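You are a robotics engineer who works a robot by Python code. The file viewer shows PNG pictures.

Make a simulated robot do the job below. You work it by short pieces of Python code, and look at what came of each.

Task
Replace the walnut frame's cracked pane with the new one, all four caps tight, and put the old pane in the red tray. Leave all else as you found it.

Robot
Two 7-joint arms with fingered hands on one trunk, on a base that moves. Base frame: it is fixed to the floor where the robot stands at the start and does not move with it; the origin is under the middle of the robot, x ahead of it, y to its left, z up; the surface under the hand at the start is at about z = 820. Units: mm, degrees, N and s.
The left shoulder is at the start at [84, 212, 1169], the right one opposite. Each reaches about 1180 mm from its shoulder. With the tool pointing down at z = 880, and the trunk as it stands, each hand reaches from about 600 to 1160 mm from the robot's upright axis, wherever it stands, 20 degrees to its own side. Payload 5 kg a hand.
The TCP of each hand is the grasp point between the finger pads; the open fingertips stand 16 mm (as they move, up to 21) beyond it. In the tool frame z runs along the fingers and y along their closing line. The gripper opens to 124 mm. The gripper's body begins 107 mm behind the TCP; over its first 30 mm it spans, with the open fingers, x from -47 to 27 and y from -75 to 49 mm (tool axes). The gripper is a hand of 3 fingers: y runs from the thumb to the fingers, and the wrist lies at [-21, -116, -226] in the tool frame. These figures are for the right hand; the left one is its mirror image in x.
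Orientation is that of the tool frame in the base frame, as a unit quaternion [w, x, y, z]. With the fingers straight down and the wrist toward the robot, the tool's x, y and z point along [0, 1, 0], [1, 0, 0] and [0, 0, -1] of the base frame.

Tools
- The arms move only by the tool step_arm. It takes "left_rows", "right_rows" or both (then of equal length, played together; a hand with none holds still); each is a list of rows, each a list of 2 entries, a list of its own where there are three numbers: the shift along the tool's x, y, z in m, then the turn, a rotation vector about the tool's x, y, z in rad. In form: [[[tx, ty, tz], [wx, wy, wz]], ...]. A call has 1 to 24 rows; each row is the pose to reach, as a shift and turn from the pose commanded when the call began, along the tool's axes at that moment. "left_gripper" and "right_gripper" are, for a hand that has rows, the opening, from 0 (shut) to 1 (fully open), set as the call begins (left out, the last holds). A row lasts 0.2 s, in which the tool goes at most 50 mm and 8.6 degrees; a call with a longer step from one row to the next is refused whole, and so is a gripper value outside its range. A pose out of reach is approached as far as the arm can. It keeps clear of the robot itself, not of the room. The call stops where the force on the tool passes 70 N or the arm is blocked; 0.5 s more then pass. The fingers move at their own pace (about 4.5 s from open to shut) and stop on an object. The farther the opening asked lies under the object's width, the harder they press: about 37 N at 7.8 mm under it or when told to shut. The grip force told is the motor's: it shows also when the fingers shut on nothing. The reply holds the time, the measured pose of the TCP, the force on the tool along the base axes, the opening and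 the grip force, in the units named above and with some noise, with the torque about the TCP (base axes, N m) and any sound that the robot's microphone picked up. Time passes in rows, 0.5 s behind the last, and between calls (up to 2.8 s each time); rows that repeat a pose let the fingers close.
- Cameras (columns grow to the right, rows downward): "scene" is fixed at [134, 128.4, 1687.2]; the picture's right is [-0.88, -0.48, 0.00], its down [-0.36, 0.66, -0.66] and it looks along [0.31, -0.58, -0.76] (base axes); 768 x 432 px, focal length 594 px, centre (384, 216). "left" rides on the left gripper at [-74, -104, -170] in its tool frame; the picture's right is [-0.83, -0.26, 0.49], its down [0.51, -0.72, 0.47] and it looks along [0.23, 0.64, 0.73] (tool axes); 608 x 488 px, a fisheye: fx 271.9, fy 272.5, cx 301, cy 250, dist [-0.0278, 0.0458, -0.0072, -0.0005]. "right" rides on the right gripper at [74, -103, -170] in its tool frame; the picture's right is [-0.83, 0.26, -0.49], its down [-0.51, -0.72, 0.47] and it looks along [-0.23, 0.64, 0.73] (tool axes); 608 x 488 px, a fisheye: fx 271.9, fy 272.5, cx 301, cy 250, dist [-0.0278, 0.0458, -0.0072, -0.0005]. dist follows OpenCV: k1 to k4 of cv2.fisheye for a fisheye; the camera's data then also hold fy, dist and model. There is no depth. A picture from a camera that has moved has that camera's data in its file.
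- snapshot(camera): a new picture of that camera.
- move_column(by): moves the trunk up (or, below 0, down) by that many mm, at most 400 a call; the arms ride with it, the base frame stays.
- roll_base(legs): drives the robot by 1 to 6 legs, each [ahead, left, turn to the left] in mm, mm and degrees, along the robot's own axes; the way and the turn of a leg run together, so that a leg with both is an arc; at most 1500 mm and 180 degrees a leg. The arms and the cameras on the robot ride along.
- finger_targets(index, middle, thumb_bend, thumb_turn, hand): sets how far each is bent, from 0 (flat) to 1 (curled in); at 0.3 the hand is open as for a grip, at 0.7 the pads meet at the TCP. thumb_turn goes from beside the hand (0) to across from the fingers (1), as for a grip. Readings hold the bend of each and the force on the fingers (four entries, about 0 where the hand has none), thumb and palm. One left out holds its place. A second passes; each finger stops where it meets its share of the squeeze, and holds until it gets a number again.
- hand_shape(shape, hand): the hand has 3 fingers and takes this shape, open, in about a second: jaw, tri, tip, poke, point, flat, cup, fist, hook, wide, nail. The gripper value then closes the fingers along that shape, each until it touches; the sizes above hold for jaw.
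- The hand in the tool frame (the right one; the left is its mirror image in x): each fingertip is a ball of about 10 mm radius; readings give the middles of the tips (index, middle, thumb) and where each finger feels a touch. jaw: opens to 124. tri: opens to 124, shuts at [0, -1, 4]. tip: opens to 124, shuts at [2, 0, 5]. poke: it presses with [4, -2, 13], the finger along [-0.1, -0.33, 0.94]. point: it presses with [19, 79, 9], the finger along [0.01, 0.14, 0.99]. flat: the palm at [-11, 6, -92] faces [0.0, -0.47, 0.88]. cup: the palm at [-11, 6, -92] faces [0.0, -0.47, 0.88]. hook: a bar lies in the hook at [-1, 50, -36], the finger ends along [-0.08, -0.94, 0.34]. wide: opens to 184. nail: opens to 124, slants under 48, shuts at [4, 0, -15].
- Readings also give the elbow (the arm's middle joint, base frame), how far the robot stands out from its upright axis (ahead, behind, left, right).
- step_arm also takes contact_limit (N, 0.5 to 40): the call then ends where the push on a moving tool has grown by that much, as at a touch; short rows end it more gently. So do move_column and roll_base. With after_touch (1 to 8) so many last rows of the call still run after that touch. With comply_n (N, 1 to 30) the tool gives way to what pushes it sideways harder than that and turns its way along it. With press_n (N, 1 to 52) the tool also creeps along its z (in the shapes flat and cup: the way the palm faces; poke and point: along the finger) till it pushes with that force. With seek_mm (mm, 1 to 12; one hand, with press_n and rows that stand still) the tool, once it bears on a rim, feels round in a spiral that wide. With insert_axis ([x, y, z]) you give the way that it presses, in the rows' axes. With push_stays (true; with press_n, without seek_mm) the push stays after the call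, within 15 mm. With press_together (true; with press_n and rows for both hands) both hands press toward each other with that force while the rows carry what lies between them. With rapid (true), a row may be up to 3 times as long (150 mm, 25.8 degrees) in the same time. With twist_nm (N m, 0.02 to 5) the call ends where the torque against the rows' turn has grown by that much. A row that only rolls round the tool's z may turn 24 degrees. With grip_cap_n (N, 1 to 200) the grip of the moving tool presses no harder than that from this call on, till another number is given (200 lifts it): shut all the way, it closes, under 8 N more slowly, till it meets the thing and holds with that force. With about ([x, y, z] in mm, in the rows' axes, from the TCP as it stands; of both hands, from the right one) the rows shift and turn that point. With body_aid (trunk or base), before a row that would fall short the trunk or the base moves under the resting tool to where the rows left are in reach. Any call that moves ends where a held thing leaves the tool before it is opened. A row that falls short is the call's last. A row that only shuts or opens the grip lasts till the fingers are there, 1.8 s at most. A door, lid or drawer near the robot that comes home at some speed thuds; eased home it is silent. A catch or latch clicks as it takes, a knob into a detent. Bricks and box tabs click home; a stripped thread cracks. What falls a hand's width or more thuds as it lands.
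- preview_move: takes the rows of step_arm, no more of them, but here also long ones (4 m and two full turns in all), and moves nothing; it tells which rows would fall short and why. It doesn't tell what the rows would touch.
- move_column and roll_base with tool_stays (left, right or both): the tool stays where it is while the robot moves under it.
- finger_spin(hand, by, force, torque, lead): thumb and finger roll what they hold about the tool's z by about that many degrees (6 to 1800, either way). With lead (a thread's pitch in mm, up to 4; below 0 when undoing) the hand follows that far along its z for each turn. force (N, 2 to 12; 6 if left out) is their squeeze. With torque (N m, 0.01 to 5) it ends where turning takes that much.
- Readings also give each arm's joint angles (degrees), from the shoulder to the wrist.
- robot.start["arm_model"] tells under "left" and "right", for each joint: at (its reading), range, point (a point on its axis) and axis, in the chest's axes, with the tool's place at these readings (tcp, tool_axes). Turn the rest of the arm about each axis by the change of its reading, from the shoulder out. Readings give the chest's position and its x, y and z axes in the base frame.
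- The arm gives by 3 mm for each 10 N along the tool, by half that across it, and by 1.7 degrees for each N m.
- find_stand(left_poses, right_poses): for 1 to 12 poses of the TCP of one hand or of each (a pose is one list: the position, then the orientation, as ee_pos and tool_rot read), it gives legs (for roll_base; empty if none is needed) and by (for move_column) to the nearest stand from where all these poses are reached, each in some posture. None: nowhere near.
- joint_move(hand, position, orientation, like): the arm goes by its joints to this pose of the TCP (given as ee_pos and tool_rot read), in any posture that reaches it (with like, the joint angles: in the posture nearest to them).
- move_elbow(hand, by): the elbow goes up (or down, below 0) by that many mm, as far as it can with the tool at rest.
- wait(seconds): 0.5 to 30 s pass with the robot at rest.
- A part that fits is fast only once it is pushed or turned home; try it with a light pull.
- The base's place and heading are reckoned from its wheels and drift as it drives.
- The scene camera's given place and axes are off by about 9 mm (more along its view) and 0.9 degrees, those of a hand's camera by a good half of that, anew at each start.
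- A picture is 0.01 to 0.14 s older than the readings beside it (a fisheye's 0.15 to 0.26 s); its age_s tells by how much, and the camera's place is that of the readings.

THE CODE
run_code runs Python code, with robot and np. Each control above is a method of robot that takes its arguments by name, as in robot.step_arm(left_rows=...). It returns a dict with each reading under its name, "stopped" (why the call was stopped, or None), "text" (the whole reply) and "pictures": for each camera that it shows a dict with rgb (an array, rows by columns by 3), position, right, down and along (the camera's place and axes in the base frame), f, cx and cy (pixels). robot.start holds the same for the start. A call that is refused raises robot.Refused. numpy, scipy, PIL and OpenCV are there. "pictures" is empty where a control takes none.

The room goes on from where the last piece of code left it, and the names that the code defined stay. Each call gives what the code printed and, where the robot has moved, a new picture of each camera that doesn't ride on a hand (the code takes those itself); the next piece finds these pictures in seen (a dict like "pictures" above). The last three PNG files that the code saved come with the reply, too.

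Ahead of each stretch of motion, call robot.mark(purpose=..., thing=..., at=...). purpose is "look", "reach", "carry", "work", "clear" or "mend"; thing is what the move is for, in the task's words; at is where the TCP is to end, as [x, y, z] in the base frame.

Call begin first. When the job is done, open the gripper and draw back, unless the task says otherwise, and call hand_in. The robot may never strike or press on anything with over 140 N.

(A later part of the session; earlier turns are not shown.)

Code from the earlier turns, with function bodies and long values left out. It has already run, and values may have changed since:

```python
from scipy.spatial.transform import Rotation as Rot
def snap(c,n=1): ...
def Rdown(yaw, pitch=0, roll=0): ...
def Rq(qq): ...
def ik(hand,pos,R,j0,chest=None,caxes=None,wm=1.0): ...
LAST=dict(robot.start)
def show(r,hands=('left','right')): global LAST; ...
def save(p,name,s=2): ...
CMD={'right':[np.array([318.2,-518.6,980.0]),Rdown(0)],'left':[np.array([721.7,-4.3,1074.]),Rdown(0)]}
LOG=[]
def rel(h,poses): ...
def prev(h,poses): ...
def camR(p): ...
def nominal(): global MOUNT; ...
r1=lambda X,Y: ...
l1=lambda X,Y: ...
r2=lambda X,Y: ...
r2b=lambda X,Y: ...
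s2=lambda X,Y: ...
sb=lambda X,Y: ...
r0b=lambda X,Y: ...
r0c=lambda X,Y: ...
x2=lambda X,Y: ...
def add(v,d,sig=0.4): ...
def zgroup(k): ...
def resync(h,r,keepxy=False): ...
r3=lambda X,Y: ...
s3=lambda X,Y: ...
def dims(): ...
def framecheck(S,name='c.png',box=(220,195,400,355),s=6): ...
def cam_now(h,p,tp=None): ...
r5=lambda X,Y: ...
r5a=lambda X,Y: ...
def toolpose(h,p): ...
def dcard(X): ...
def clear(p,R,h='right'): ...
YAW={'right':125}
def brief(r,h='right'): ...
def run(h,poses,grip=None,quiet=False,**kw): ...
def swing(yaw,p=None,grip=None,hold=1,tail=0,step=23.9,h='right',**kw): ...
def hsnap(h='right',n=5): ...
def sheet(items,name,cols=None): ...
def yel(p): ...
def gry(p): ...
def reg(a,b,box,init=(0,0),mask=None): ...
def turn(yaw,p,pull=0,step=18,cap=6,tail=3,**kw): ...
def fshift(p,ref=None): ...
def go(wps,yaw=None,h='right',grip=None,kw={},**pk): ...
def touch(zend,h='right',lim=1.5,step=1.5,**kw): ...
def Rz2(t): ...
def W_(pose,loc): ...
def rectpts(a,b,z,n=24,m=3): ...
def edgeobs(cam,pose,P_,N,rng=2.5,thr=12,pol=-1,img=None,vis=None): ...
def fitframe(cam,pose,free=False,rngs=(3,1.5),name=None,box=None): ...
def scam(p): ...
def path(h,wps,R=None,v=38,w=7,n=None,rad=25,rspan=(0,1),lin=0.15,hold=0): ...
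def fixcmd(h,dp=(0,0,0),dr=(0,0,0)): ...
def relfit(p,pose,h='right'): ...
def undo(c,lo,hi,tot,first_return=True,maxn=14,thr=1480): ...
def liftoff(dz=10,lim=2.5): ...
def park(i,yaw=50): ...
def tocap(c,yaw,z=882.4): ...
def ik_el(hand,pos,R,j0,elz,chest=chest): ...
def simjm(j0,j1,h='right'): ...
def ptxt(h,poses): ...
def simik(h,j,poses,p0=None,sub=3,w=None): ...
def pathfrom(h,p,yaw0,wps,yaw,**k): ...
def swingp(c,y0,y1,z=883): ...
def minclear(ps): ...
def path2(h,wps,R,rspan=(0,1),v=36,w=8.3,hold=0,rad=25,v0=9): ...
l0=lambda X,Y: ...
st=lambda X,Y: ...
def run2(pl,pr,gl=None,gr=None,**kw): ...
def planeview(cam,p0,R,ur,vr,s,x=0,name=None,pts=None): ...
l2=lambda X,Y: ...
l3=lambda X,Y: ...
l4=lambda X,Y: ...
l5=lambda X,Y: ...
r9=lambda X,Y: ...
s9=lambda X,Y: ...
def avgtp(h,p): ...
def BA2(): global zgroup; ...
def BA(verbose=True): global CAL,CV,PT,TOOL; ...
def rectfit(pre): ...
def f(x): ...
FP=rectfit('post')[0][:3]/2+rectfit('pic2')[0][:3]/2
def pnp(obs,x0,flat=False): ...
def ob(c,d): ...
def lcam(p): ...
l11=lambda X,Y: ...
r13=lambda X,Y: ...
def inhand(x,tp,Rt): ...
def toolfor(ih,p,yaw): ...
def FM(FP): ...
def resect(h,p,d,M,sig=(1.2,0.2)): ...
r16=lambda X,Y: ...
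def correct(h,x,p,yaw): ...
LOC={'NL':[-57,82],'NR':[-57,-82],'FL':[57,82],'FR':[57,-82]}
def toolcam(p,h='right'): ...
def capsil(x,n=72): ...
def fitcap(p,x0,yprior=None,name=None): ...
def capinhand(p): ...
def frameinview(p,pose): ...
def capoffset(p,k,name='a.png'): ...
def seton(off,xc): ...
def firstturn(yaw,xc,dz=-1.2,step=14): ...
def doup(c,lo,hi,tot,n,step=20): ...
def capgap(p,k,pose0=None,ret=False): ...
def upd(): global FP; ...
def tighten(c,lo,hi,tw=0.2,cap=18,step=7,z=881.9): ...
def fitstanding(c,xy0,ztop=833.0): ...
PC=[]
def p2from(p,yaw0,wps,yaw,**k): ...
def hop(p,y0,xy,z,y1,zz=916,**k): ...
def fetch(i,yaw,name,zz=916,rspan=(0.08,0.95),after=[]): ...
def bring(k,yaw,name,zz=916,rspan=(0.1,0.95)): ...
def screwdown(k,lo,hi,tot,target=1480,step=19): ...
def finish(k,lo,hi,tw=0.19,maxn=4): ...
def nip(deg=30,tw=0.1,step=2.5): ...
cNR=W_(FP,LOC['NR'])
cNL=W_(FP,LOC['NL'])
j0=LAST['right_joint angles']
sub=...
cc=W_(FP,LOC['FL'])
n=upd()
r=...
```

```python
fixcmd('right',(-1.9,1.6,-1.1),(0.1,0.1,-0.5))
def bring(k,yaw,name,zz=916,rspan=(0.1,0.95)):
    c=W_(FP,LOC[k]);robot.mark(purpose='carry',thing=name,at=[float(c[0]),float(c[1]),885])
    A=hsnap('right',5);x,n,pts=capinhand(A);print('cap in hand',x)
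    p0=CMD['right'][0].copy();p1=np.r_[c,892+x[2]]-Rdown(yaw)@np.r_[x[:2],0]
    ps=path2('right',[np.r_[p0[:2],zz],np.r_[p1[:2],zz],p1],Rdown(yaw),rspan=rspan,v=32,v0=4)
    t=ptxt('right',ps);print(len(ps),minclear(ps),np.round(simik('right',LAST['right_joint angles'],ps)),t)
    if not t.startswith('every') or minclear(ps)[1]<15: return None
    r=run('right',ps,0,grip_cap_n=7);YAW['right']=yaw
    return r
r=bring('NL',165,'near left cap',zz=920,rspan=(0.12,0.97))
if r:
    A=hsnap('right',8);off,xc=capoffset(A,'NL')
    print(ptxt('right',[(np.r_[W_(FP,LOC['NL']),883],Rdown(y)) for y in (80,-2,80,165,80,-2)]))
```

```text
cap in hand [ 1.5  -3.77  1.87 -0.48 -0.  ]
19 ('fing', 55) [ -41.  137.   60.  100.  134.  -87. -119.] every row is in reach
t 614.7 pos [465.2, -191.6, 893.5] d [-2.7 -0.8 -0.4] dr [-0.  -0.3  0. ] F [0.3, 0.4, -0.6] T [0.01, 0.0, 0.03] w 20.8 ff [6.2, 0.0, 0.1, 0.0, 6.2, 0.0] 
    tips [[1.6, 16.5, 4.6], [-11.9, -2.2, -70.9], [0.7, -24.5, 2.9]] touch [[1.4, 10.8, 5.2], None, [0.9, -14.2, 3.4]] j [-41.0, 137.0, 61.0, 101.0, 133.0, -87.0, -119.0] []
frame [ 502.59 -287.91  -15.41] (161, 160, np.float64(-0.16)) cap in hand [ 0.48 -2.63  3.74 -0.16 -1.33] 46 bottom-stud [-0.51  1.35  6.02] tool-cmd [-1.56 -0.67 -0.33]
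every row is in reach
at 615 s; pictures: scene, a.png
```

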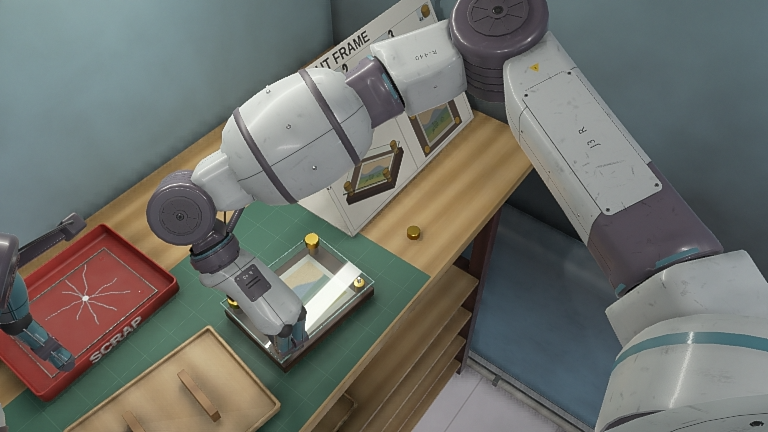

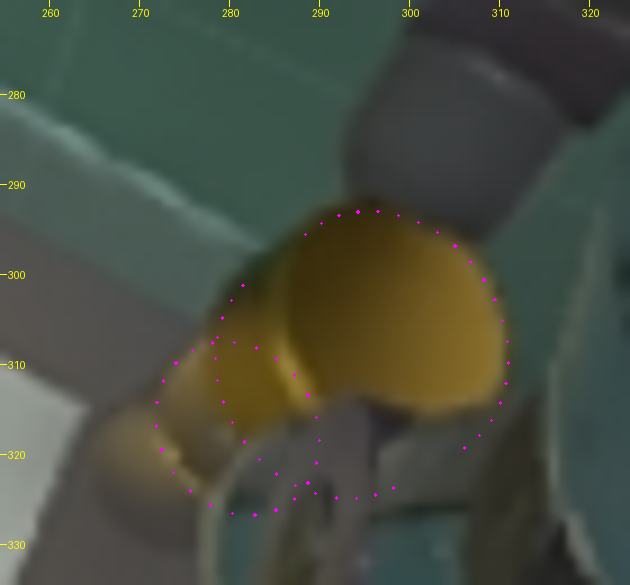

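```python
fixcmd('right',(-1.2,-0.4,0))
cNL=W_(FP,LOC['NL'])
r=seton(off,xc);B=hsnap('right',8);off2,xc=capoffset(B,'NL','b.png')
if off2[2]<-1.8:
    robot.mark(purpose='work',thing='near left cap',at=[float(cNL[0]),float(cNL[1]),882])
    r,cc=firstturn(-2,xc);print(cc,cNL);tot=167
    tot=screwdown('NL',-2,165,tot,target=1300)
```

```text
t 616.6 pos [467.1, -192.0, 888.8] d [-0.1  0.6  6.9] dr [-0.  -0.3  0. ] F [-0.8, -0.2, -0.2] T [-0.01, 0.01, -0.04] w 20.8 ff [6.4, 0.1, 0.0, 0.0, 6.5, 0.0] 
    tips [[1.6, 16.5, 4.6], [-11.9, -2.2, -70.9], [1.8, -23.1, 3.0]] touch [[2.4, 10.4, 4.6], None, [1.4, -15.2, 3.5]] j [-42.0, 137.0, 61.0, 101.0, 133.0, -87.0, -119.0] ["stopped in row 7 (right hand): the force on the tool changed by as much as was asked; the commanded pose now lies on the row's line, as far along as the tool got"]
depth under stud top -0.9469798214917091
frame [ 503.9  -286.72  -15.44] (161, 160, np.float64(-0.07)) cap in hand [ 0.49 -2.64  3.74 -0.11 -1.64] 46 bottom-stud [-1.21 -0.52  0.83] tool-cmd [-0.25  0.36 -0.15]
at 617 s; pictures: scene, b.png
```

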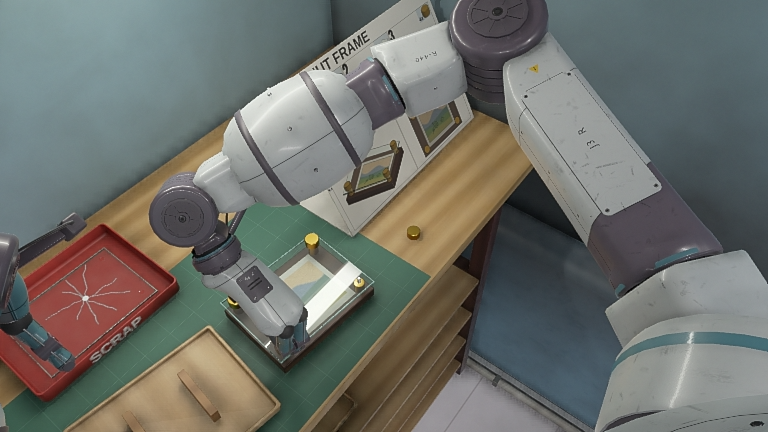

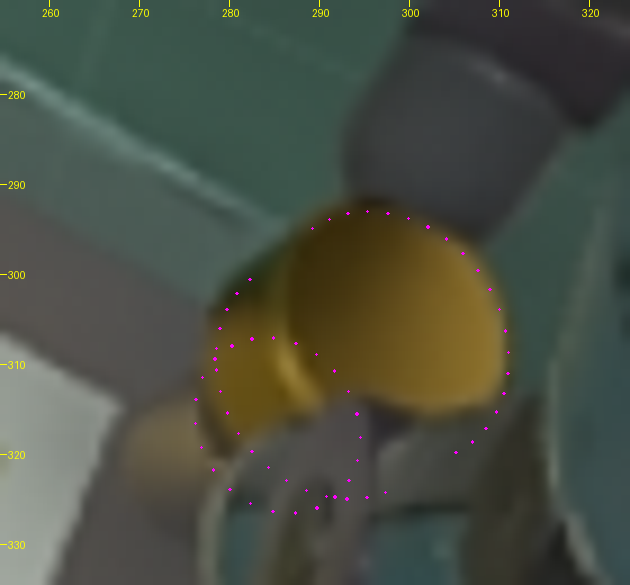

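```python
def reseat(off):
    p0,R=CMD['right'];p0=p0.copy();p1=p0-np.r_[off[:2],0]
    r=run('right',[(p1+[0,0,d],R) for d in (0.5,0.2,-0.6,-1.4,-2.2,-3,-3.8,-4.6,-5.4,-6.2)],contact_limit=1.8)
    if r['stopped']: CMD['right'][0][2]=r['right_ee_pos'][2]-0.3
    return r
r=reseat(np.array([-1.5,-0.45]));B=hsnap('right',8);off2,xc=capoffset(B,'NL','b.png')
if off2[2]<-1.8:
    robot.mark(purpose='work',thing='near left cap',at=[float(cNL[0]),float(cNL[1]),882])
    r,cc=firstturn(-2,xc);print(cc,cNL);tot=167
    tot=screwdown('NL',-2,165,tot,target=1480)
```

```text
t 618.7 pos [467.9, -191.7, 884.5] d [-0.8  0.4  2.2] dr [-0.  -0.3  0. ] F [1.0, 0.2, -1.3] T [0.01, 0.03, -0.05] w 19.0 ff [5.1, 0.1, 0.0, 0.0, 5.5, 0.0] 
    tips [[2.1, 18.4, 6.3], [-11.9, -2.2, -70.9], [-0.1, -23.6, 2.9]] touch [[2.9, 10.0, 6.0], None, [0.0, -14.1, 2.8]] j [-42.0, 137.0, 61.0, 100.0, 133.0, -86.0, -119.0] ["stopped in row 8 (right hand): the force on the tool changed by as much as was asked; the commanded pose now lies on the row's line, as far along as the tool got"]
frame [ 503.34 -287.4   -15.44] (161, 160, np.float64(0.31)) cap in hand [ 0.   -2.17  4.14 -0.22 -1.97] 45 bottom-stud [ 0.35  0.84 -3.07] tool-cmd [-0.43 -0.07  0.64]
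t 621.9 pos [472.0, -194.1, 884.7] d [-1.  -1.3  1.7] dr [ 0.4 -0.1  0.2] F [-2.0, -3.5, 0.3] T [-0.03, -0.02, 0.04] w 18.6 ff [4.9, 0.0, 0.0, 0.2, 6.3, 0.0] 
    tips [[2.1, 16.8, 6.7], [-11.9, -2.2, -70.9], [0.5, -22.5, 3.5]] touch [[2.5, 10.6, 5.9], None, [2.1, -14.8, 2.8]] j [-27.0, 126.0, 44.0, 135.0, 47.0, -61.0, 96.0] []
[ 470.83 -192.71] [ 471.18 -193.28]
334 630.5 d [-0.3  1.3  1.8] F [-2.5, -1.8, -0.6] Tz 0.03 w 19.9 [[1.9, 11.4, 5.2], None, [-0.8, -11.8, 2.8]] [-26.0, 126.0, 44.0, 136.0, 47.0, -61.0, 96.0]
501 638.6 d [0.6 1.7 0.4] F [0.7, 1.8, -0.3] Tz -0.02 w 18.7 [[0.7, 10.6, 5.9], None, [-1.0, -12.9, 3.5]] [-28.0, 125.0, 46.0, 136.0, 47.0, -62.0, 96.0]
Traceback (most recent call last):
  File "code73", line 3, in capgap
    pose,tp,Rt,info=frameinview(p,FP if pose0 is None else pose0);c=cam_now('right',p,(tp,Rt));img=ndi.gaussian_filter(yel(p),0.5)
                    ~~~~~~~~~~~^^^^^^^^^^^^^^^^^^^^^^^^^^^^^^^^^^
  File "code71", line 11, in frameinview
    s=least_squares(lambda x:np.r_[np.tanh(f(x)[:-1]/1.0)*1.0,f(x)[-1]],np.r_[pose,dz]);pose=s.x[:3];dz=s.x[3]
  File "code71", line 11, in <lambda>
    s=least_squares(lambda x:np.r_[np.tanh(f(x)[:-1]/1.0)*1.0,f(x)[-1]],np.r_[pose,dz]);pose=s.x[:3];dz=s.x[3]
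                                           ~^^^
  File "code71", line 10, in f
    cam=cam_now('right',p,(tp+[0,0,x[3]],Rt));return np.r_[((proj(cam,W_(x[:3],P_[I]))-U)*NN).sum(1),x[3]*0.6]
                                                             ~~~~~~~~~~~~~~~~~~~~~~~~~^~
ValueError: operands could not be broadcast together with shapes (0,2) (0,)
at 639 s; pictures: scene, b.png
```

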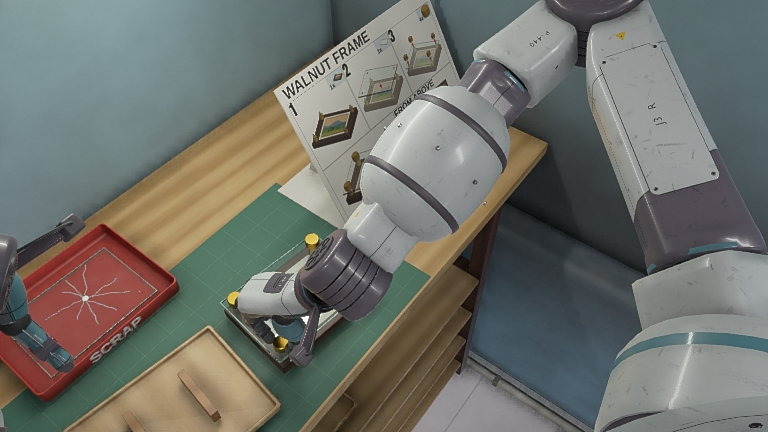

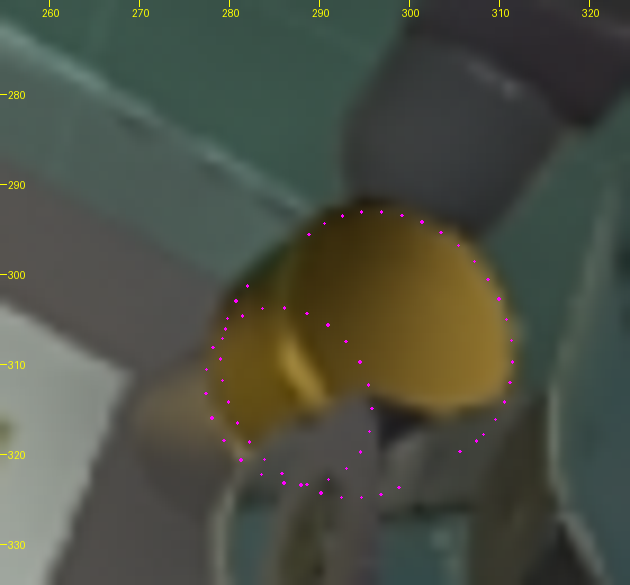

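```python
print(FP);FP=np.array([503.6,-287.4,-15.44]);tot=501
def screwdown2(k,lo,hi,tot,target=1510,step=19):
    global FP
    while tot+(hi-lo)<=target:
        cc=W_(FP,LOC[k]);z=883.4-1.4*min(tot,1300)/1300
        r=swing(hi,np.r_[cc,z],grip=33/124,quiet=True)
        if r['stopped'] or max(r['right_finger forces'])>3: brief(r);print('halt');break
        n=upd();A=hsnap('right',5);g,xy=capgap(A,k,ret=True);c2=W_(FP,LOC[k])
        if np.linalg.norm(c2-cc)>4 or g>5.4-tot/400: print('check',g,cc,c2,xy);break
        r=turn(lo,np.r_[c2,z-(hi-lo)/360],tail=0,cap=6,step=step,quiet=True)
        tot+=hi-lo;d=np.array(r['right_ee_pos'])-CMD['right'][0]
        print('gap before',g,c2,xy,n,'|',tot,r['t'],'d',np.round(d,1),'F',r['right_contact_force'],'Tz',r['right_torque'][2],'w',r['right_gripper_width'])
        if r['stopped'] or r['right_gripper_width']<12 or np.linalg.norm(r['right_contact_force'])>7 or np.linalg.norm(d)>5: print('halt');break
    return tot
tot=screwdown2('NL',-2,165,tot)
def finish2(k,lo,hi,tw=0.19,maxn=3):
    for i in range(maxn):
        cc=W_(FP,LOC[k])
        r=swing(hi,np.r_[cc,881.6],grip=33/124,quiet=True)
        upd();f0=FP.copy();p0=np.r_[W_(FP,LOC[k]),881.6]
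        r=run('right',[(p0,Rdown(hi))]*2,0,grip_cap_n=18)
        n=min(24,int(np.ceil((hi-lo)/7)))
        r=run('right',[(p0,Rdown(hi+(lo-hi)*i/n)) for i in range(1,n+1)],twist_nm=tw);YAW['right']=lo
        B=hsnap('right',5)
        if r['stopped']:
            a,Ra,b,Rb=toolpose('right',B);CMD['right']=[(a+b)/2,Rot.from_matrix([Ra,Rb]).mean().as_matrix()]
            y=np.degrees(np.arctan2(Ra[1,1],Ra[0,1]));YAW['right']=(y-lo+90)%360+lo-90;print('stopped after',hi-YAW['right'])
        if r['stopped'] or r['right_gripper_width']<12 or r['right_torque'][2]>0.1: break
    n=upd();print(f0,FP,n);sheet([(B,(240,255,340,345),6,None)],'a.png');return r
if tot>=1450: r=finish2('NL',-2,165,maxn=1)
```

```text
[ 504.2  -287.52  -15.49]
gap before 3.5 [ 471.83 -192.57] [ 470.7  -194.25] 48 | 668 646.3 d [0.2 1.1 0.9] F [0.0, -0.2, 0.4] Tz 0.01 w 18.5
gap before 3.13 [ 471.84 -192.58] [ 470.27 -193.97] 48 | 835 654.0 d [ 0.3 -0.2 -0.5] F [-0.2, -1.6, -0.7] Tz 0.01 w 19.9
gap before 2.82 [ 472.26 -192.05] [ 471.15 -193.9 ] 47 | 1002 662.3 d [0.1 0.3 0.3] F [1.0, 0.1, -0.6] Tz 0.05 w 18.5
gap before 2.28 [ 472.68 -191.94] [ 471.09 -192.96] 49 | 1169 670.2 d [-1.4  0.9  1.5] F [-1.4, -3.0, -0.1] Tz 0.03 w 19.3
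gap before 1.88 [ 472.69 -191.95] [ 471.62 -193.61] 49 | 1336 678.9 d [0.2 0.1 1.1] F [-0.6, -3.8, -0.7] Tz 0.04 w 21.0
gap before 1.55 [ 472.79 -191.79] [ 471.58 -193.53] 49 | 1503 686.7 d [ 0.7 -0.2 -0.1] F [0.3, -2.2, -0.4] Tz 0.01 w 19.7
t 692.5 pos [471.6, -189.5, 881.7] d [-1.3  2.3  0.1] dr [ 0.2 -0.   0. ] F [-2.1, 2.5, -0.7] T [0.02, 0.0, -0.03] w 19.2 ff [18.3, 0.0, 0.0, 0.1, 15.4, 0.1] 
    tips [[2.1, 19.7, 5.6], [-11.6, -5.8, -65.8], [-0.7, -19.7, 3.5]] touch [[3.8, 12.7, 5.1], None, [0.6, -11.0, 5.3]] j [-43.0, 138.0, 61.0, 99.0, 133.0, -87.0, -119.0] []
t 696.0 pos [472.8, -189.2, 883.5] d [-0.1  2.6  1.9] dr [-0.1  0.1 94.7] F [0.7, 1.3, 1.7] T [-0.07, 0.0, 0.17] w 15.8 ff [17.6, 0.0, 0.0, 0.1, 17.3, 0.0] 
    tips [[1.6, 18.1, 4.6], [-12.3, -2.9, -72.6], [-1.7, -19.9, 3.0]] touch [[0.9, 10.8, 5.7], None, [-0.4, -13.4, 6.4]] j [-34.0, 122.0, 52.0, 113.0, 130.0, -46.0, -62.0] ['stopped in row 12 (right hand): the torque grew by the amount asked; the commanded pose is now the measured one']
stopped after 72.19557414592799
[ 504.29 -286.55  -16.46] [ 504.31 -286.66  -16.51] 49
at 696 s; pictures: scene, a.png
```

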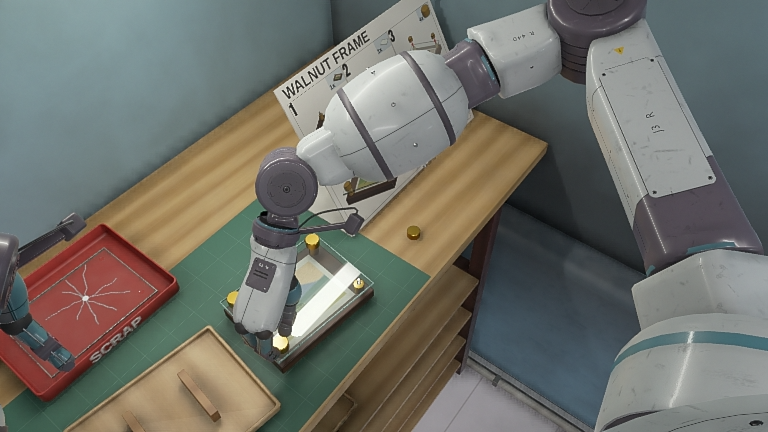

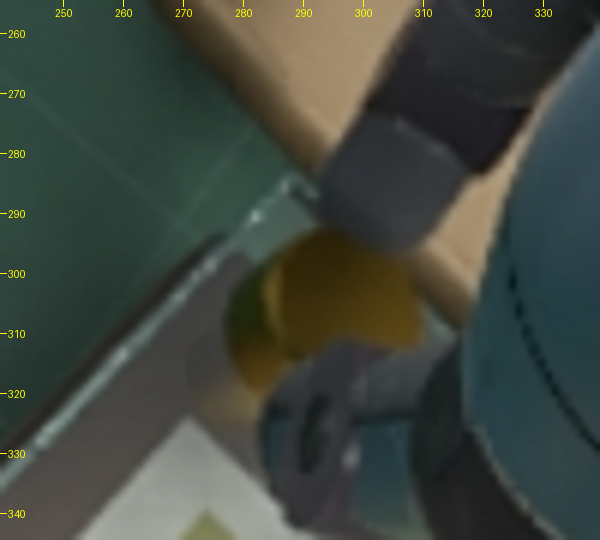

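```python
r=nip(deg=8,tw=0.09,step=2)
B=hsnap('right',6);print('gap',capgap(B,'NL'))
cNR=W_(FP,LOC['NR']);j0=LAST['right_joint angles'];print(cNR,[(y,clear(np.r_[cNR,882],Rdown(y))) for y in range(100,200,20)])
for yp,lo,hi in [(50,0,167),(70,0,167),(70,15,182)]:
    ps=hop(CMD['right'][0],YAW['right'],PC[0],838,yp,zz=920,rspan=(0.08,0.95));j1=simik('right',j0,ps)
    ps2=hop(np.r_[PC[0],838],yp,cNR,894,hi,rspan=(0.12,0.97));j2=simik('right',j1,ps2);j3=simik('right',j2,swingp(cNR,hi,lo));j4=simik('right',j3,swingp(cNR,lo,hi))
    print(yp,len(ps),len(ps2),minclear(ps),minclear(ps2),np.round(j1),np.round(j2),np.round(j3),np.round(j4))
    print('   ',ptxt('right',sub(ps,9)+sub(ps2,10)+[(np.r_[cNR,883],Rdown(y)) for y in (hi,70,lo,70,hi)]))
```

```text
t 697.6 pos [473.7, -190.5, 888.7] d [ 1.1 -0.6  5.1] dr [ 0.1 -0.2 -0.4] F [1.3, -0.8, 12.5] T [-0.03, 0.04, -0.01] w 14.6 ff [23.2, 0.0, 0.0, 0.0, 18.6, 0.0] 
    tips [[4.2, 9.9, 2.9], [-12.3, -2.6, -70.0], [3.3, -13.2, 0.3]] touch [[1.3, 9.6, 13.9], None, [1.3, -13.9, 12.9]] j [-31.0, 122.0, 49.0, 116.0, 126.0, -40.0, -52.0] []
turned 8.0 [ 504.09 -286.72  -16.45] 48
gap -0.54
[ 426.2  -349.23] [(100, ('thumb2', 99)), (120, ('wrist', 85)), (140, ('wrist', 76)), (160, ('cam', 90)), (180, ('cam', 74))]
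50 15 17 ('fing', 48) ('fing', 56) [-17.  79.  42. 111. 106. -57. -45.] [ -30.  124.   46.  105.  130.  -91. -132.] [-12.  96.  32. 137.  51. -58.  64.] [ -30.  125.   45.  104.  130.  -90. -133.]
    every row is in reach
70 15 15 ('fing', 59) ('fing', 66) [-21.  86.  42. 105. 120. -63. -69.] [ -32.  123.   48.  105.  129.  -92. -131.] [-16.  95.  37. 137.  51. -59.  63.] [ -32.  124.   47.  104.  129.  -91. -132.]
    every row is in reach
70 15 17 ('fing', 59) ('fing', 66) [-21.  86.  42. 105. 120. -63. -69.] [ -32.  125.   49.  106.  124.  -96. -141.] [-15.  92.  37. 134.  61. -51.  41.] [ -32.  126.   48.  106.  124.  -95. -142.]
    every row is in reach
at 698 s; pictures: scene, a.png
```

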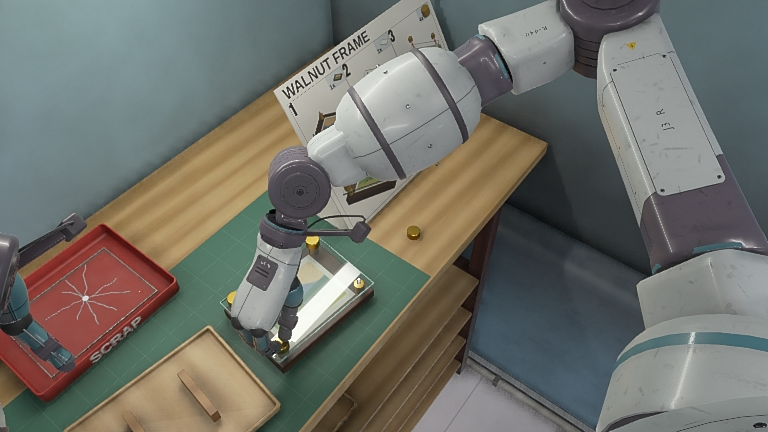

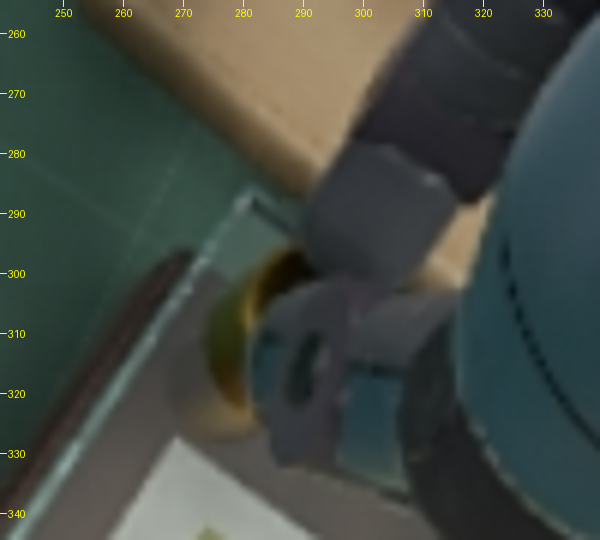

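```python
def fetch(i,yaw,name,zz=916,rspan=(0.08,0.95),hold=1):
    robot.mark(purpose='reach',thing=name,at=[float(PC[i][0]),float(PC[i][1]),838])
    p0=CMD['right'][0].copy()
    ps=path2('right',[np.r_[p0[:2],zz],np.r_[PC[i],zz],np.r_[PC[i],838.6]],Rdown(yaw),hold=hold,rspan=rspan,v0=4)
    t=ptxt('right',ps);print(len(ps),minclear(ps),np.round(simik('right',LAST['right_joint angles'],ps)),t)
    if not t.startswith('every'): return None
    r=run('right',ps,grip=40/124);YAW['right']=yaw
    A=hsnap('right',5);x,n,pts=fitcap(A,np.array([0,0,5.]));print('cap in tool',x,n)
    if r['stopped'] or max(r['right_finger forces'])>4 or np.linalg.norm(x[:2])>3.5: sheet([(A,(255,270,325,335),9,pts)],'c.png');return None
    p=CMD['right'][0]+CMD['right'][1]@np.r_[x[0]-0.7,x[1]-1.0,0]
    r=run('right',[(p,CMD['right'][1])]*4,0,grip_cap_n=6)
    return r if r['right_gripper_width']>14 and r['right_finger forces'][4]>1.5 else None
r=fetch(0,60,'near right cap',zz=920,hold=0)
n=upd();print(FP,n);Sx=snap('scene',10)
if r:
    d=np.mean([np.array(l[3]['right_ee_pos'])-l[1] for l in LOG[-2:]],0);fixcmd('right',0.7*d)
    r=bring('NR',172,'near right cap',zz=918,rspan=(0.12,0.97))
if r:
    A=hsnap('right',8);off,xc=capoffset(A,'NR')
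    print(ptxt('right',[(np.r_[W_(FP,LOC['NR']),883],Rdown(y)) for y in (80,5,80,172,80,5)]))
```

```text
16 ('fing', 54) [-19.  83.  42. 108. 113. -59. -57.] every row is in reach
t 701.3 pos [401.2, -512.3, 837.1] d [-2.7  0.5 -1.5] dr [ 0.1 -0.1 -0.4] F [-0.1, 0.2, 0.4] T [0.03, 0.0, -0.01] w 39.8 ff [0.0, 0.0, 0.0, 0.0, 0.0, 0.0] 
    tips [[1.3, 29.5, 5.3], [-12.5, -4.6, -57.1], [0.0, -30.5, 3.9]] touch None j [-18.0, 82.0, 41.0, 108.0, 113.0, -60.0, -57.0] []
cap in tool [-3.04  1.58  4.32 -0.2   0.19] 49
t 702.7 pos [404.4, -514.3, 838.3] d [-3.  -0.1 -0.3] dr [ 0.1 -0.1 -0.4] F [-0.01, -0.08, 0.24] T [0.0, 0.02, -0.01] w 20.5 ff [4.9, 0.0, 0.0, 0.0, 4.8, 0.0] 
    tips [[2.1, 19.9, 5.1], [-13.3, -4.7, -60.9], [-0.4, -21.0, 4.3]] touch [[2.2, 13.5, 5.4], None, [-0.1, -11.8, 4.5]] j [-18.0, 82.0, 41.0, 108.0, 113.0, -59.0, -57.0] []
[ 504.45 -286.63  -16.42] 82
cap in hand [ 0.96  0.39  4.   -0.49 -0.39]
17 ('fing', 57) [ -30.  125.   47.  105.  128.  -93. -135.] every row is in reach
t 706.7 pos [427.6, -348.5, 896.6] d [ 0.5 -0.2  0.6] dr [ 0.2 -0.2 -0.4] F [0.2, 0.5, -0.8] T [0.0, 0.0, 0.02] w 22.4 ff [5.8, 0.0, 0.0, 0.0, 5.7, 0.1] 
    tips [[2.1, 19.9, 5.1], [-11.6, -4.1, -70.9], [0.2, -20.0, 2.4]] touch [[1.9, 13.2, 5.4], None, [-0.2, -11.7, 3.3]] j [-30.0, 125.0, 46.0, 105.0, 128.0, -93.0, -135.0] []
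frame [ 503.32 -286.21  -16.24] (110, 110, np.float64(-0.94)) cap in hand [ 1.54  0.57  4.09  0.01 -2.96] 48 bottom-stud [ 1.14 -0.76  7.5 ] tool-cmd [ 0.34 -0.73 -0.63]
every row is in reach
at 707 s; pictures: scene, a.png
```

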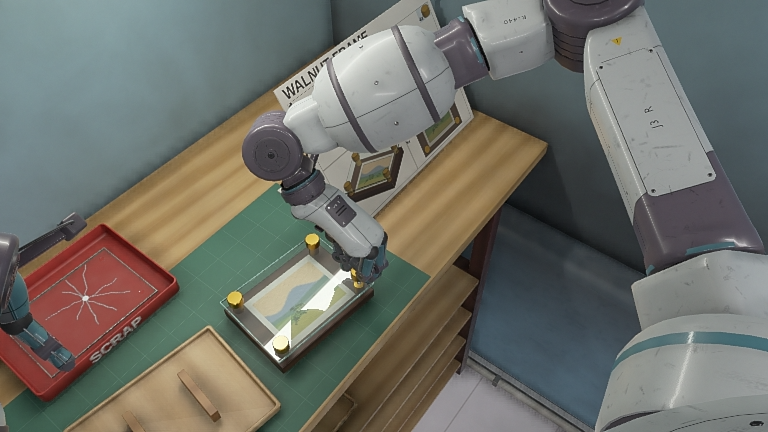

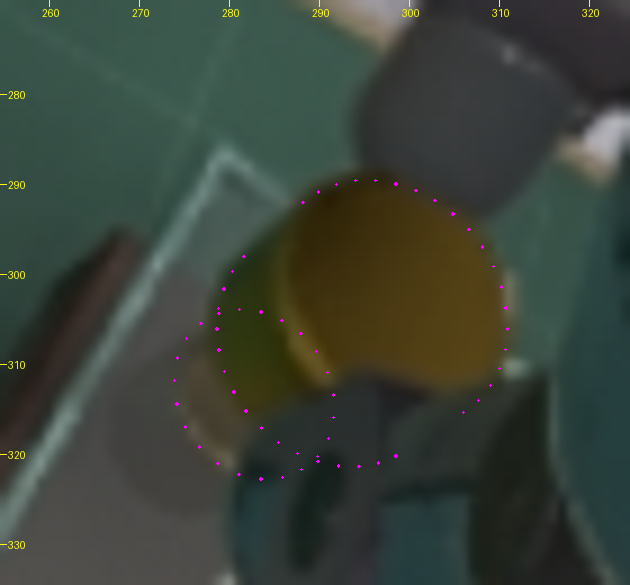

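```python
cNR=W_(FP,LOC['NR']);fixcmd('right',(0,0,0))
r=seton(off-[0,0.5,0],xc);B=hsnap('right',8);off2,xc=capoffset(B,'NR','b.png')
if off2[2]<-1.8:
    robot.mark(purpose='work',thing='near right cap',at=[float(cNR[0]),float(cNR[1]),882])
    r,cc=firstturn(5,xc);print(cc,cNR);tot=167
    tot=screwdown2('NR',5,172,tot)
```

```text
t 709.4 pos [426.2, -348.0, 884.6] d [ 0.2 -1.   1.6] dr [ 0.2 -0.2 -0.4] F [-0.5, 0.4, -2.3] T [0.01, 0.03, 0.01] w 22.8 ff [6.1, 0.0, 0.1, 0.0, 5.5, 0.0] 
    tips [[2.1, 19.9, 5.1], [-11.6, -4.1, -70.9], [-0.2, -19.4, 2.8]] touch [[2.5, 13.0, 4.8], None, [-0.3, -11.4, 2.5]] j [-31.0, 125.0, 46.0, 105.0, 128.0, -92.0, -135.0] ["stopped in row 11 (right hand): the force on the tool changed by as much as was asked; the commanded pose now lies on the row's line, as far along as the tool got"]
depth under stud top 3.906913740521418
frame [ 503.01 -286.96  -16.13] (107, 106, np.float64(-0.5)) cap in hand [ 1.39  0.77  3.94  0.05 -2.11] 48 bottom-stud [-0.4   0.95 -3.35] tool-cmd [-0.06 -1.16  0.09]
t 712.3 pos [425.5, -352.3, 884.1] d [ 1.1 -2.6  1. ] dr [ 0.7 -0.1 -0.7] F [0.8, -2.0, -0.8] T [-0.02, 0.01, 0.04] w 21.0 ff [6.5, 0.0, 0.0, 0.0, 5.5, 0.0] 
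    tips [[2.1, 19.9, 5.1], [-11.4, -3.8, -70.8], [0.3, -21.4, 3.5]] touch [[2.0, 11.6, 4.8], None, [-0.4, -12.0, 4.1]] j [-8.0, 94.0, 29.0, 136.0, 54.0, -56.0, 57.0] []
[ 425.02 -348.28] [ 426.59 -349.18]
check 5.48 [ 426.59 -349.18] [ 426.76 -349.55] [ 425.72 -349.88]
at 716 s; pictures: scene, b.png
```

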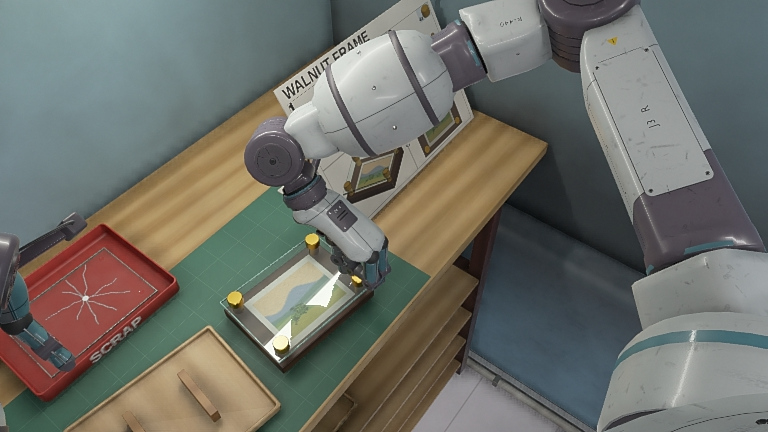

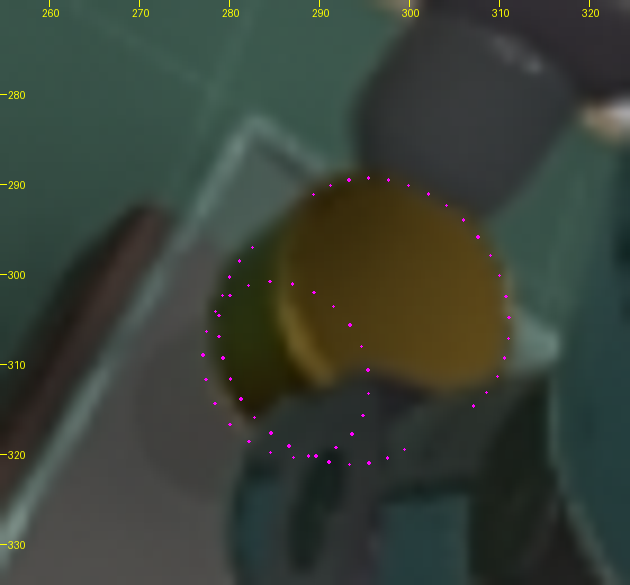

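```python
A=hsnap('right',8);x,n,pts=fitcap(A,np.array([0,0,2.5]));print(x,capgap(A,'NR'),'when set on:',capgap(B,'NR'))
SA=snap('scene',8)
sheet([(A,(255,270,325,335),9,pts),(SA,(335,255,385,305),11,None)],'a.png');brief(LAST)
```

```text
[ 0.16  1.1   2.19 -0.58 -1.36] 5.38 when set on: 5.15
t 715.8 pos [427.5, -349.9, 883.4] d [ 0.9 -0.7  0.2] dr [ 0.3  0.2 -0.6] F [0.3, -0.3, 0.2] T [-0.03, 0.0, 0.0] w 32.1 ff [0.0, 0.0, 0.1, 0.0, 0.1, 0.0] 
    tips [[0.3, 27.1, 5.6], [-13.8, -4.9, -57.4], [-0.1, -26.9, 4.4]] touch None j [-31.0, 125.0, 45.0, 104.0, 128.0, -91.0, -136.0] []
at 716 s; pictures: a.png
```

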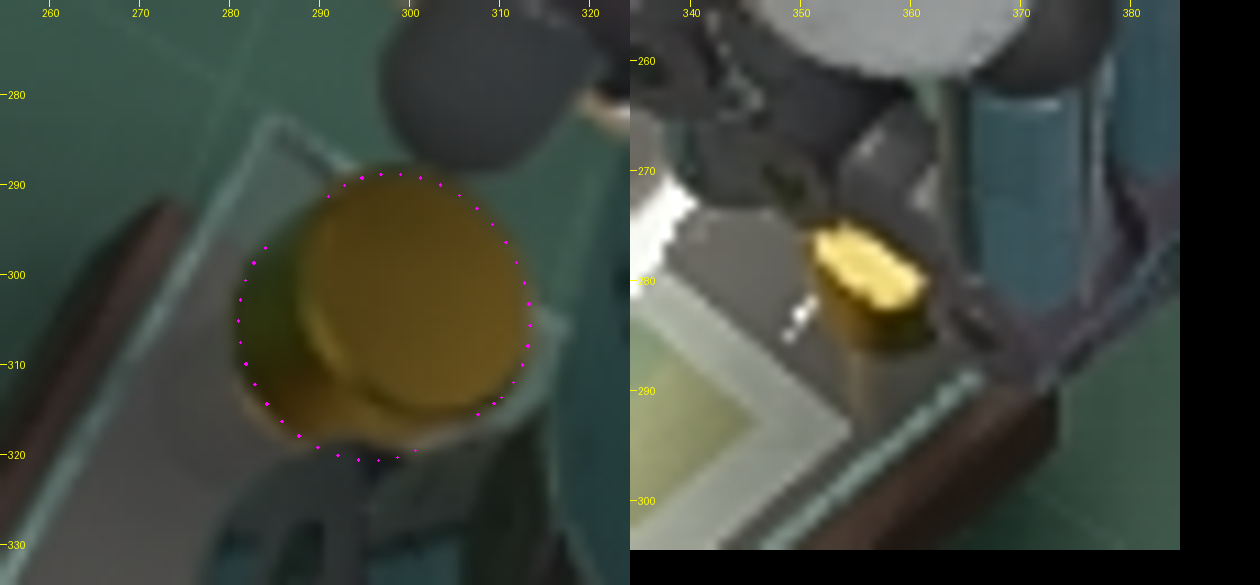

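```python
fixcmd('right',(0.5,-0.8,0),(0.35,0,-0.55))
cc=W_(FP,LOC['NR'])
r=run('right',[(np.r_[cc,883.8],Rdown(172))]*2,0,grip_cap_n=7,quiet=True)
r,_=firstturn(5,np.zeros(3),dz=-1.7);tot=334
tot=screwdown2('NR',5,172,tot-167)+167
```

```text
t 719.5 pos [426.9, -348.0, 883.2] d [0.1 1.5 1.1] dr [ 0.5 -0.3 -0.1] F [-3.3, -2.8, 0.8] T [0.0, -0.05, -0.02] w 18.5 ff [4.4, 0.0, 0.1, 0.0, 8.0, 0.0] 
    tips [[1.8, 19.4, 4.7], [-13.1, -2.2, -71.1], [-2.5, -21.9, 4.4]] touch [[2.0, 10.9, 4.8], None, [-1.5, -12.7, 3.8]] j [-9.0, 94.0, 30.0, 136.0, 54.0, -55.0, 57.0] []
gap before 0.8 [ 426.82 -347.64] [ 426.99 -344.22] 88 | 334 726.7 d [-0.3  1.   1.8] F [-3.4, -1.3, 0.6] Tz 0.0 w 20.3
check 4.77 [ 426.82 -347.64] [ 427.3  -347.81] [ 425.9  -349.04]
at 730 s; pictures: scene
```

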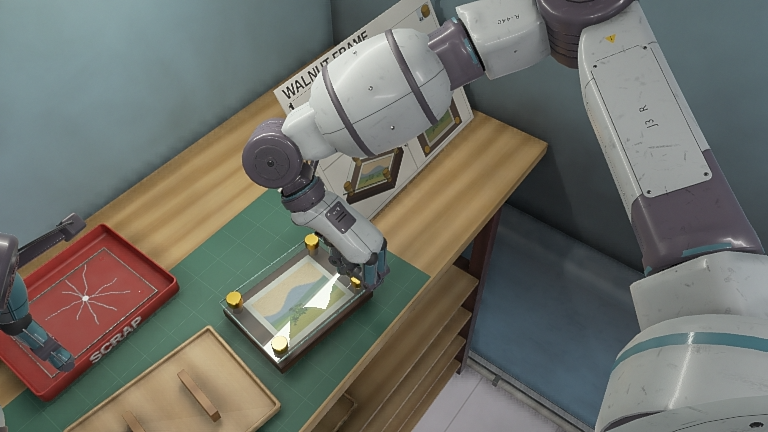

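```python
tot=501;k='NR';lo,hi=5,172
for i in range(6):
    z=883.2-1.3*min(tot,1300)/1300
    if i>0:
        r=swing(hi,np.r_[W_(FP,LOC[k])+[-0.6,-0.6],z],grip=33/124,quiet=True)
        if r['stopped'] or max(r['right_finger forces'])>3: brief(r);print('halt');break
    n=upd();A=hsnap('right',5);g,xy=capgap(A,k,ret=True);c2=W_(FP,LOC[k])+[-0.8,-0.8]
    r=turn(lo,np.r_[c2,z-(hi-lo)/360],tail=0,cap=6,step=17,quiet=True)
    tot+=hi-lo;d=np.array(r['right_ee_pos'])-CMD['right'][0]
    print('gap before',g,c2,xy,n,'|',tot,r['t'],'d',np.round(d,1),'F',r['right_contact_force'],'Tz',r['right_torque'][2],'w',r['right_gripper_width'],np.round(r['right_joint angles']))
    if r['stopped'] or r['right_gripper_width']<12 or np.linalg.norm(r['right_contact_force'])>7 or np.linalg.norm(d)>5: print('halt');break
```

```text
gap before 4.71 [ 426.49 -348.6 ] [ 425.9  -349.04] 88 | 668 734.3 d [0.8 1.  1.6] F [-1.1, -2.4, 0.9] Tz 0.02 w 17.3 [ -5.  96.  25. 136.  54. -55.  57.]
gap before 4.39 [ 426.51 -348.62] [ 425.93 -349.04] 88 | 835 741.5 d [ 1.2  1.5 -0.7] F [1.0, 0.2, 0.5] Tz -0.02 w 18.7 [ -1.  97.  20. 136.  54. -54.  58.]
gap before 3.55 [ 426.52 -348.6 ] [ 426.15 -348.62] 88 | 1002 748.9 d [ 0.2  1.8 -0.5] F [1.2, -0.2, -0.2] Tz 0.04 w 19.3 [  1.  98.  19. 136.  53. -53.  59.]
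gap before 2.96 [ 426.68 -348.79] [ 426.49 -349.44] 88 | 1169 756.2 d [0.6 0.3 0.8] F [-0.1, -1.3, -0.5] Tz 0.03 w 25.8 [ -0.  97.  19. 136.  52. -53.  60.]
gap before 3.74 [ 426.66 -348.75] [ 426.14 -349.36] 88 | 1336 763.6 d [-0.8  0.3  0.2] F [-1.5, -1.9, 0.5] Tz 0.04 w 22.4 [  3.  98.  16. 136.  53. -53.  60.]
gap before 2.3 [ 426.69 -348.78] [ 426.71 -349.13] 88 | 1503 770.9 d [-0.6  1.1  0.9] F [-2.2, 0.2, 0.4] Tz 0.02 w 22.8 [  0.  97.  19. 136.  52. -53.  60.]
at 771 s; pictures: scene
```

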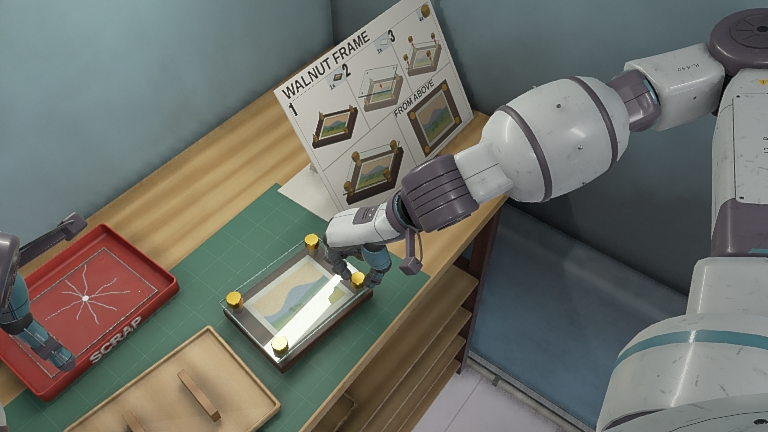

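```python
r=finish2('NR',5,172,tw=0.2,maxn=3)
```

```text
t 776.2 pos [428.0, -349.1, 884.7] d [ 0.5 -1.1  3.1] dr [-0.2  0.2 -0. ] F [-0.38, -0.47, 0.47] T [-0.01, -0.03, 0.03] w 19.7 ff [15.7, 0.0, 0.0, 0.0, 15.3, 0.0] 
    tips [[2.2, 20.2, 5.0], [-11.5, -5.3, -67.0], [0.5, -18.7, 2.9]] touch [[1.2, 14.5, 5.4], None, [-0.7, -10.1, 5.0]] j [-28.0, 127.0, 42.0, 104.0, 130.0, -90.0, -137.0] []
t 783.1 pos [427.9, -345.9, 888.9] d [0.4 2.1 7.3] dr [ 0.5 -0.5 13.1] F [-0.5, -1.0, 2.5] T [0.0, -0.02, 0.16] w 13.6 ff [11.1, 0.1, 0.1, 0.0, 14.8, 0.0] 
    tips [[4.3, 9.8, 3.2], [-12.4, -3.0, -69.6], [-4.5, -13.0, 0.5]] touch [[-1.8, 7.2, 11.9], None, [-3.8, -15.0, 13.8]] j [12.0, 97.0, 9.0, 133.0, 64.0, -45.0, 40.0] ['stopped in row 23 (right hand): the torque grew by the amount asked; the commanded pose is now the measured one']
stopped after 153.94680638521945
[ 505.43 -285.56  -16.5 ] [ 505.56 -285.17  -17.06] 83
at 783 s; pictures: scene, a.png
```

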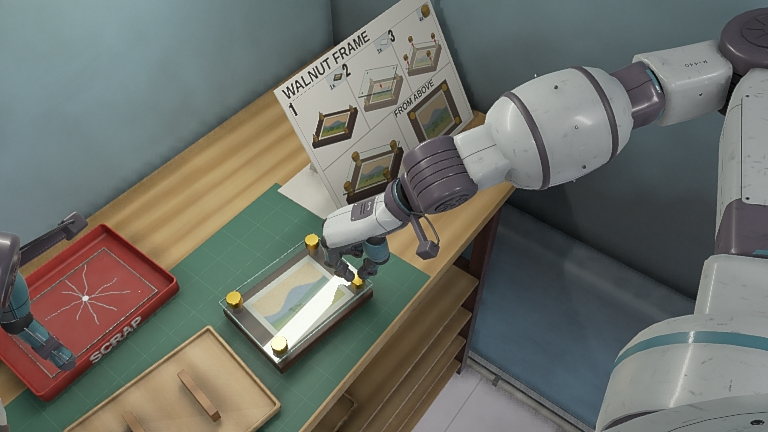

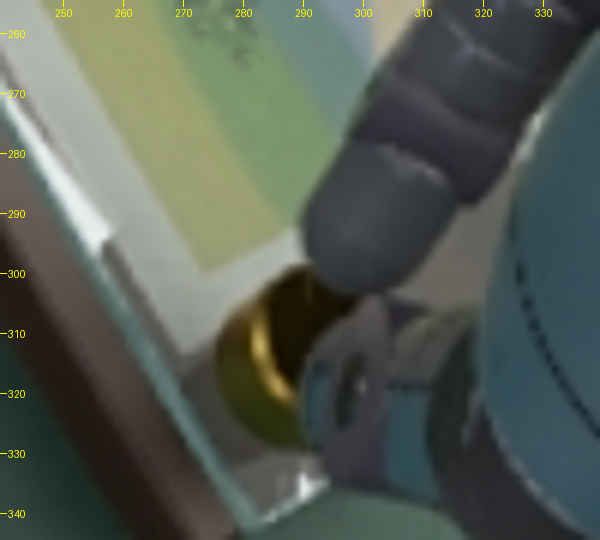

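```python
FPorig=rectfit('cap')[0][:3];cFR=W_(FP,LOC['FR']);tFR=W_(FPorig,LOC['FR']);print(FPorig,FP,cFR,tFR)
def simdrag(pts,c=68):
    pose=FP.copy()
    for a,b in zip(pts[:-1],pts[1:]):
        v=b-a;r_=W_(pose,LOC['FR'])-pose[:2];w=(r_[0]*v[1]-r_[1]*v[0])/(c*c+r_@r_)
        pose[2]+=np.degrees(w);pose[:2]=b-Rz2(pose[2])@np.array(LOC['FR'])
    return pose
def bez(a,m,b,n=40): t=np.linspace(0,1,n)[:,None];return (1-t)**2*a+2*t*(1-t)*m+t*t*b
for m in [(cFR+tFR)/2,np.array([cFR[0],tFR[1]]),np.array([cFR[0]-15,tFR[1]-10])]: print(m,simdrag(bez(cFR,m,tFR)))
d=np.array([0.3,0.4,0.0])
robot.mark(purpose='reach',thing='far right cap',at=[float(cFR[0]),float(cFR[1]),881])
p0=CMD['right'][0].copy()
ps=path2('right',[np.r_[p0[:2],916],np.r_[cFR,916],np.r_[cFR,883]],Rdown(30),v0=4)
t=ptxt('right',ps+[(np.r_[cFR,881],Rdown(10)),(np.r_[tFR,881],Rdown(28))]);print(minclear(ps),np.round(simik('right',LAST['right_joint angles'],ps)),t)
if t.startswith('every'):
    r=run('right',ps,grip=38/124);YAW['right']=30
A=hsnap('right',8);x,n,pts=fitcap(A,np.array([0,0,5.]));print('cap in tool',x,n);print(upd(),FP,frameinview(A,FP)[:2])
save(A,'a.png')
```

```text
[ 513.97 -329.38   -9.36] [ 505.56 -285.17  -17.06] [ 536.   -380.28] [ 556.87 -419.57]
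[ 546.44 -399.93] [ 522.01 -325.98  -14.37]
[ 536.   -419.57] [ 520.97 -326.38  -13.74]
[ 521.   -429.57] [ 519.95 -326.77  -13.11]
('thumb2', 57) [ -8. 113.  20. 114.  94. -26.   7.] every row is in reach
t 785.2 pos [535.9, -380.2, 881.8] d [-0.1  0.1 -1.2] dr [-0.1 -0.1 -0.3] F [0.1, 0.4, 0.4] T [0.01, -0.04, 0.02] w 36.9 ff [0.0, 0.0, 0.0, 0.0, 0.0, 0.0] 
    tips [[0.8, 28.6, 4.6], [-12.9, -4.9, -56.3], [0.8, -28.7, 4.0]] touch None j [-7.0, 113.0, 20.0, 114.0, 94.0, -26.0, 8.0] []
cap in tool [ 1.88 -0.91  5.23 -0.5  -0.56] 47
89 [ 506.11 -284.12  -17.49] (array([ 504.4 , -283.8 ,  -17.42]), array([ 536.03, -380.34,  881.73]))
at 785 s; pictures: scene, a.png
```

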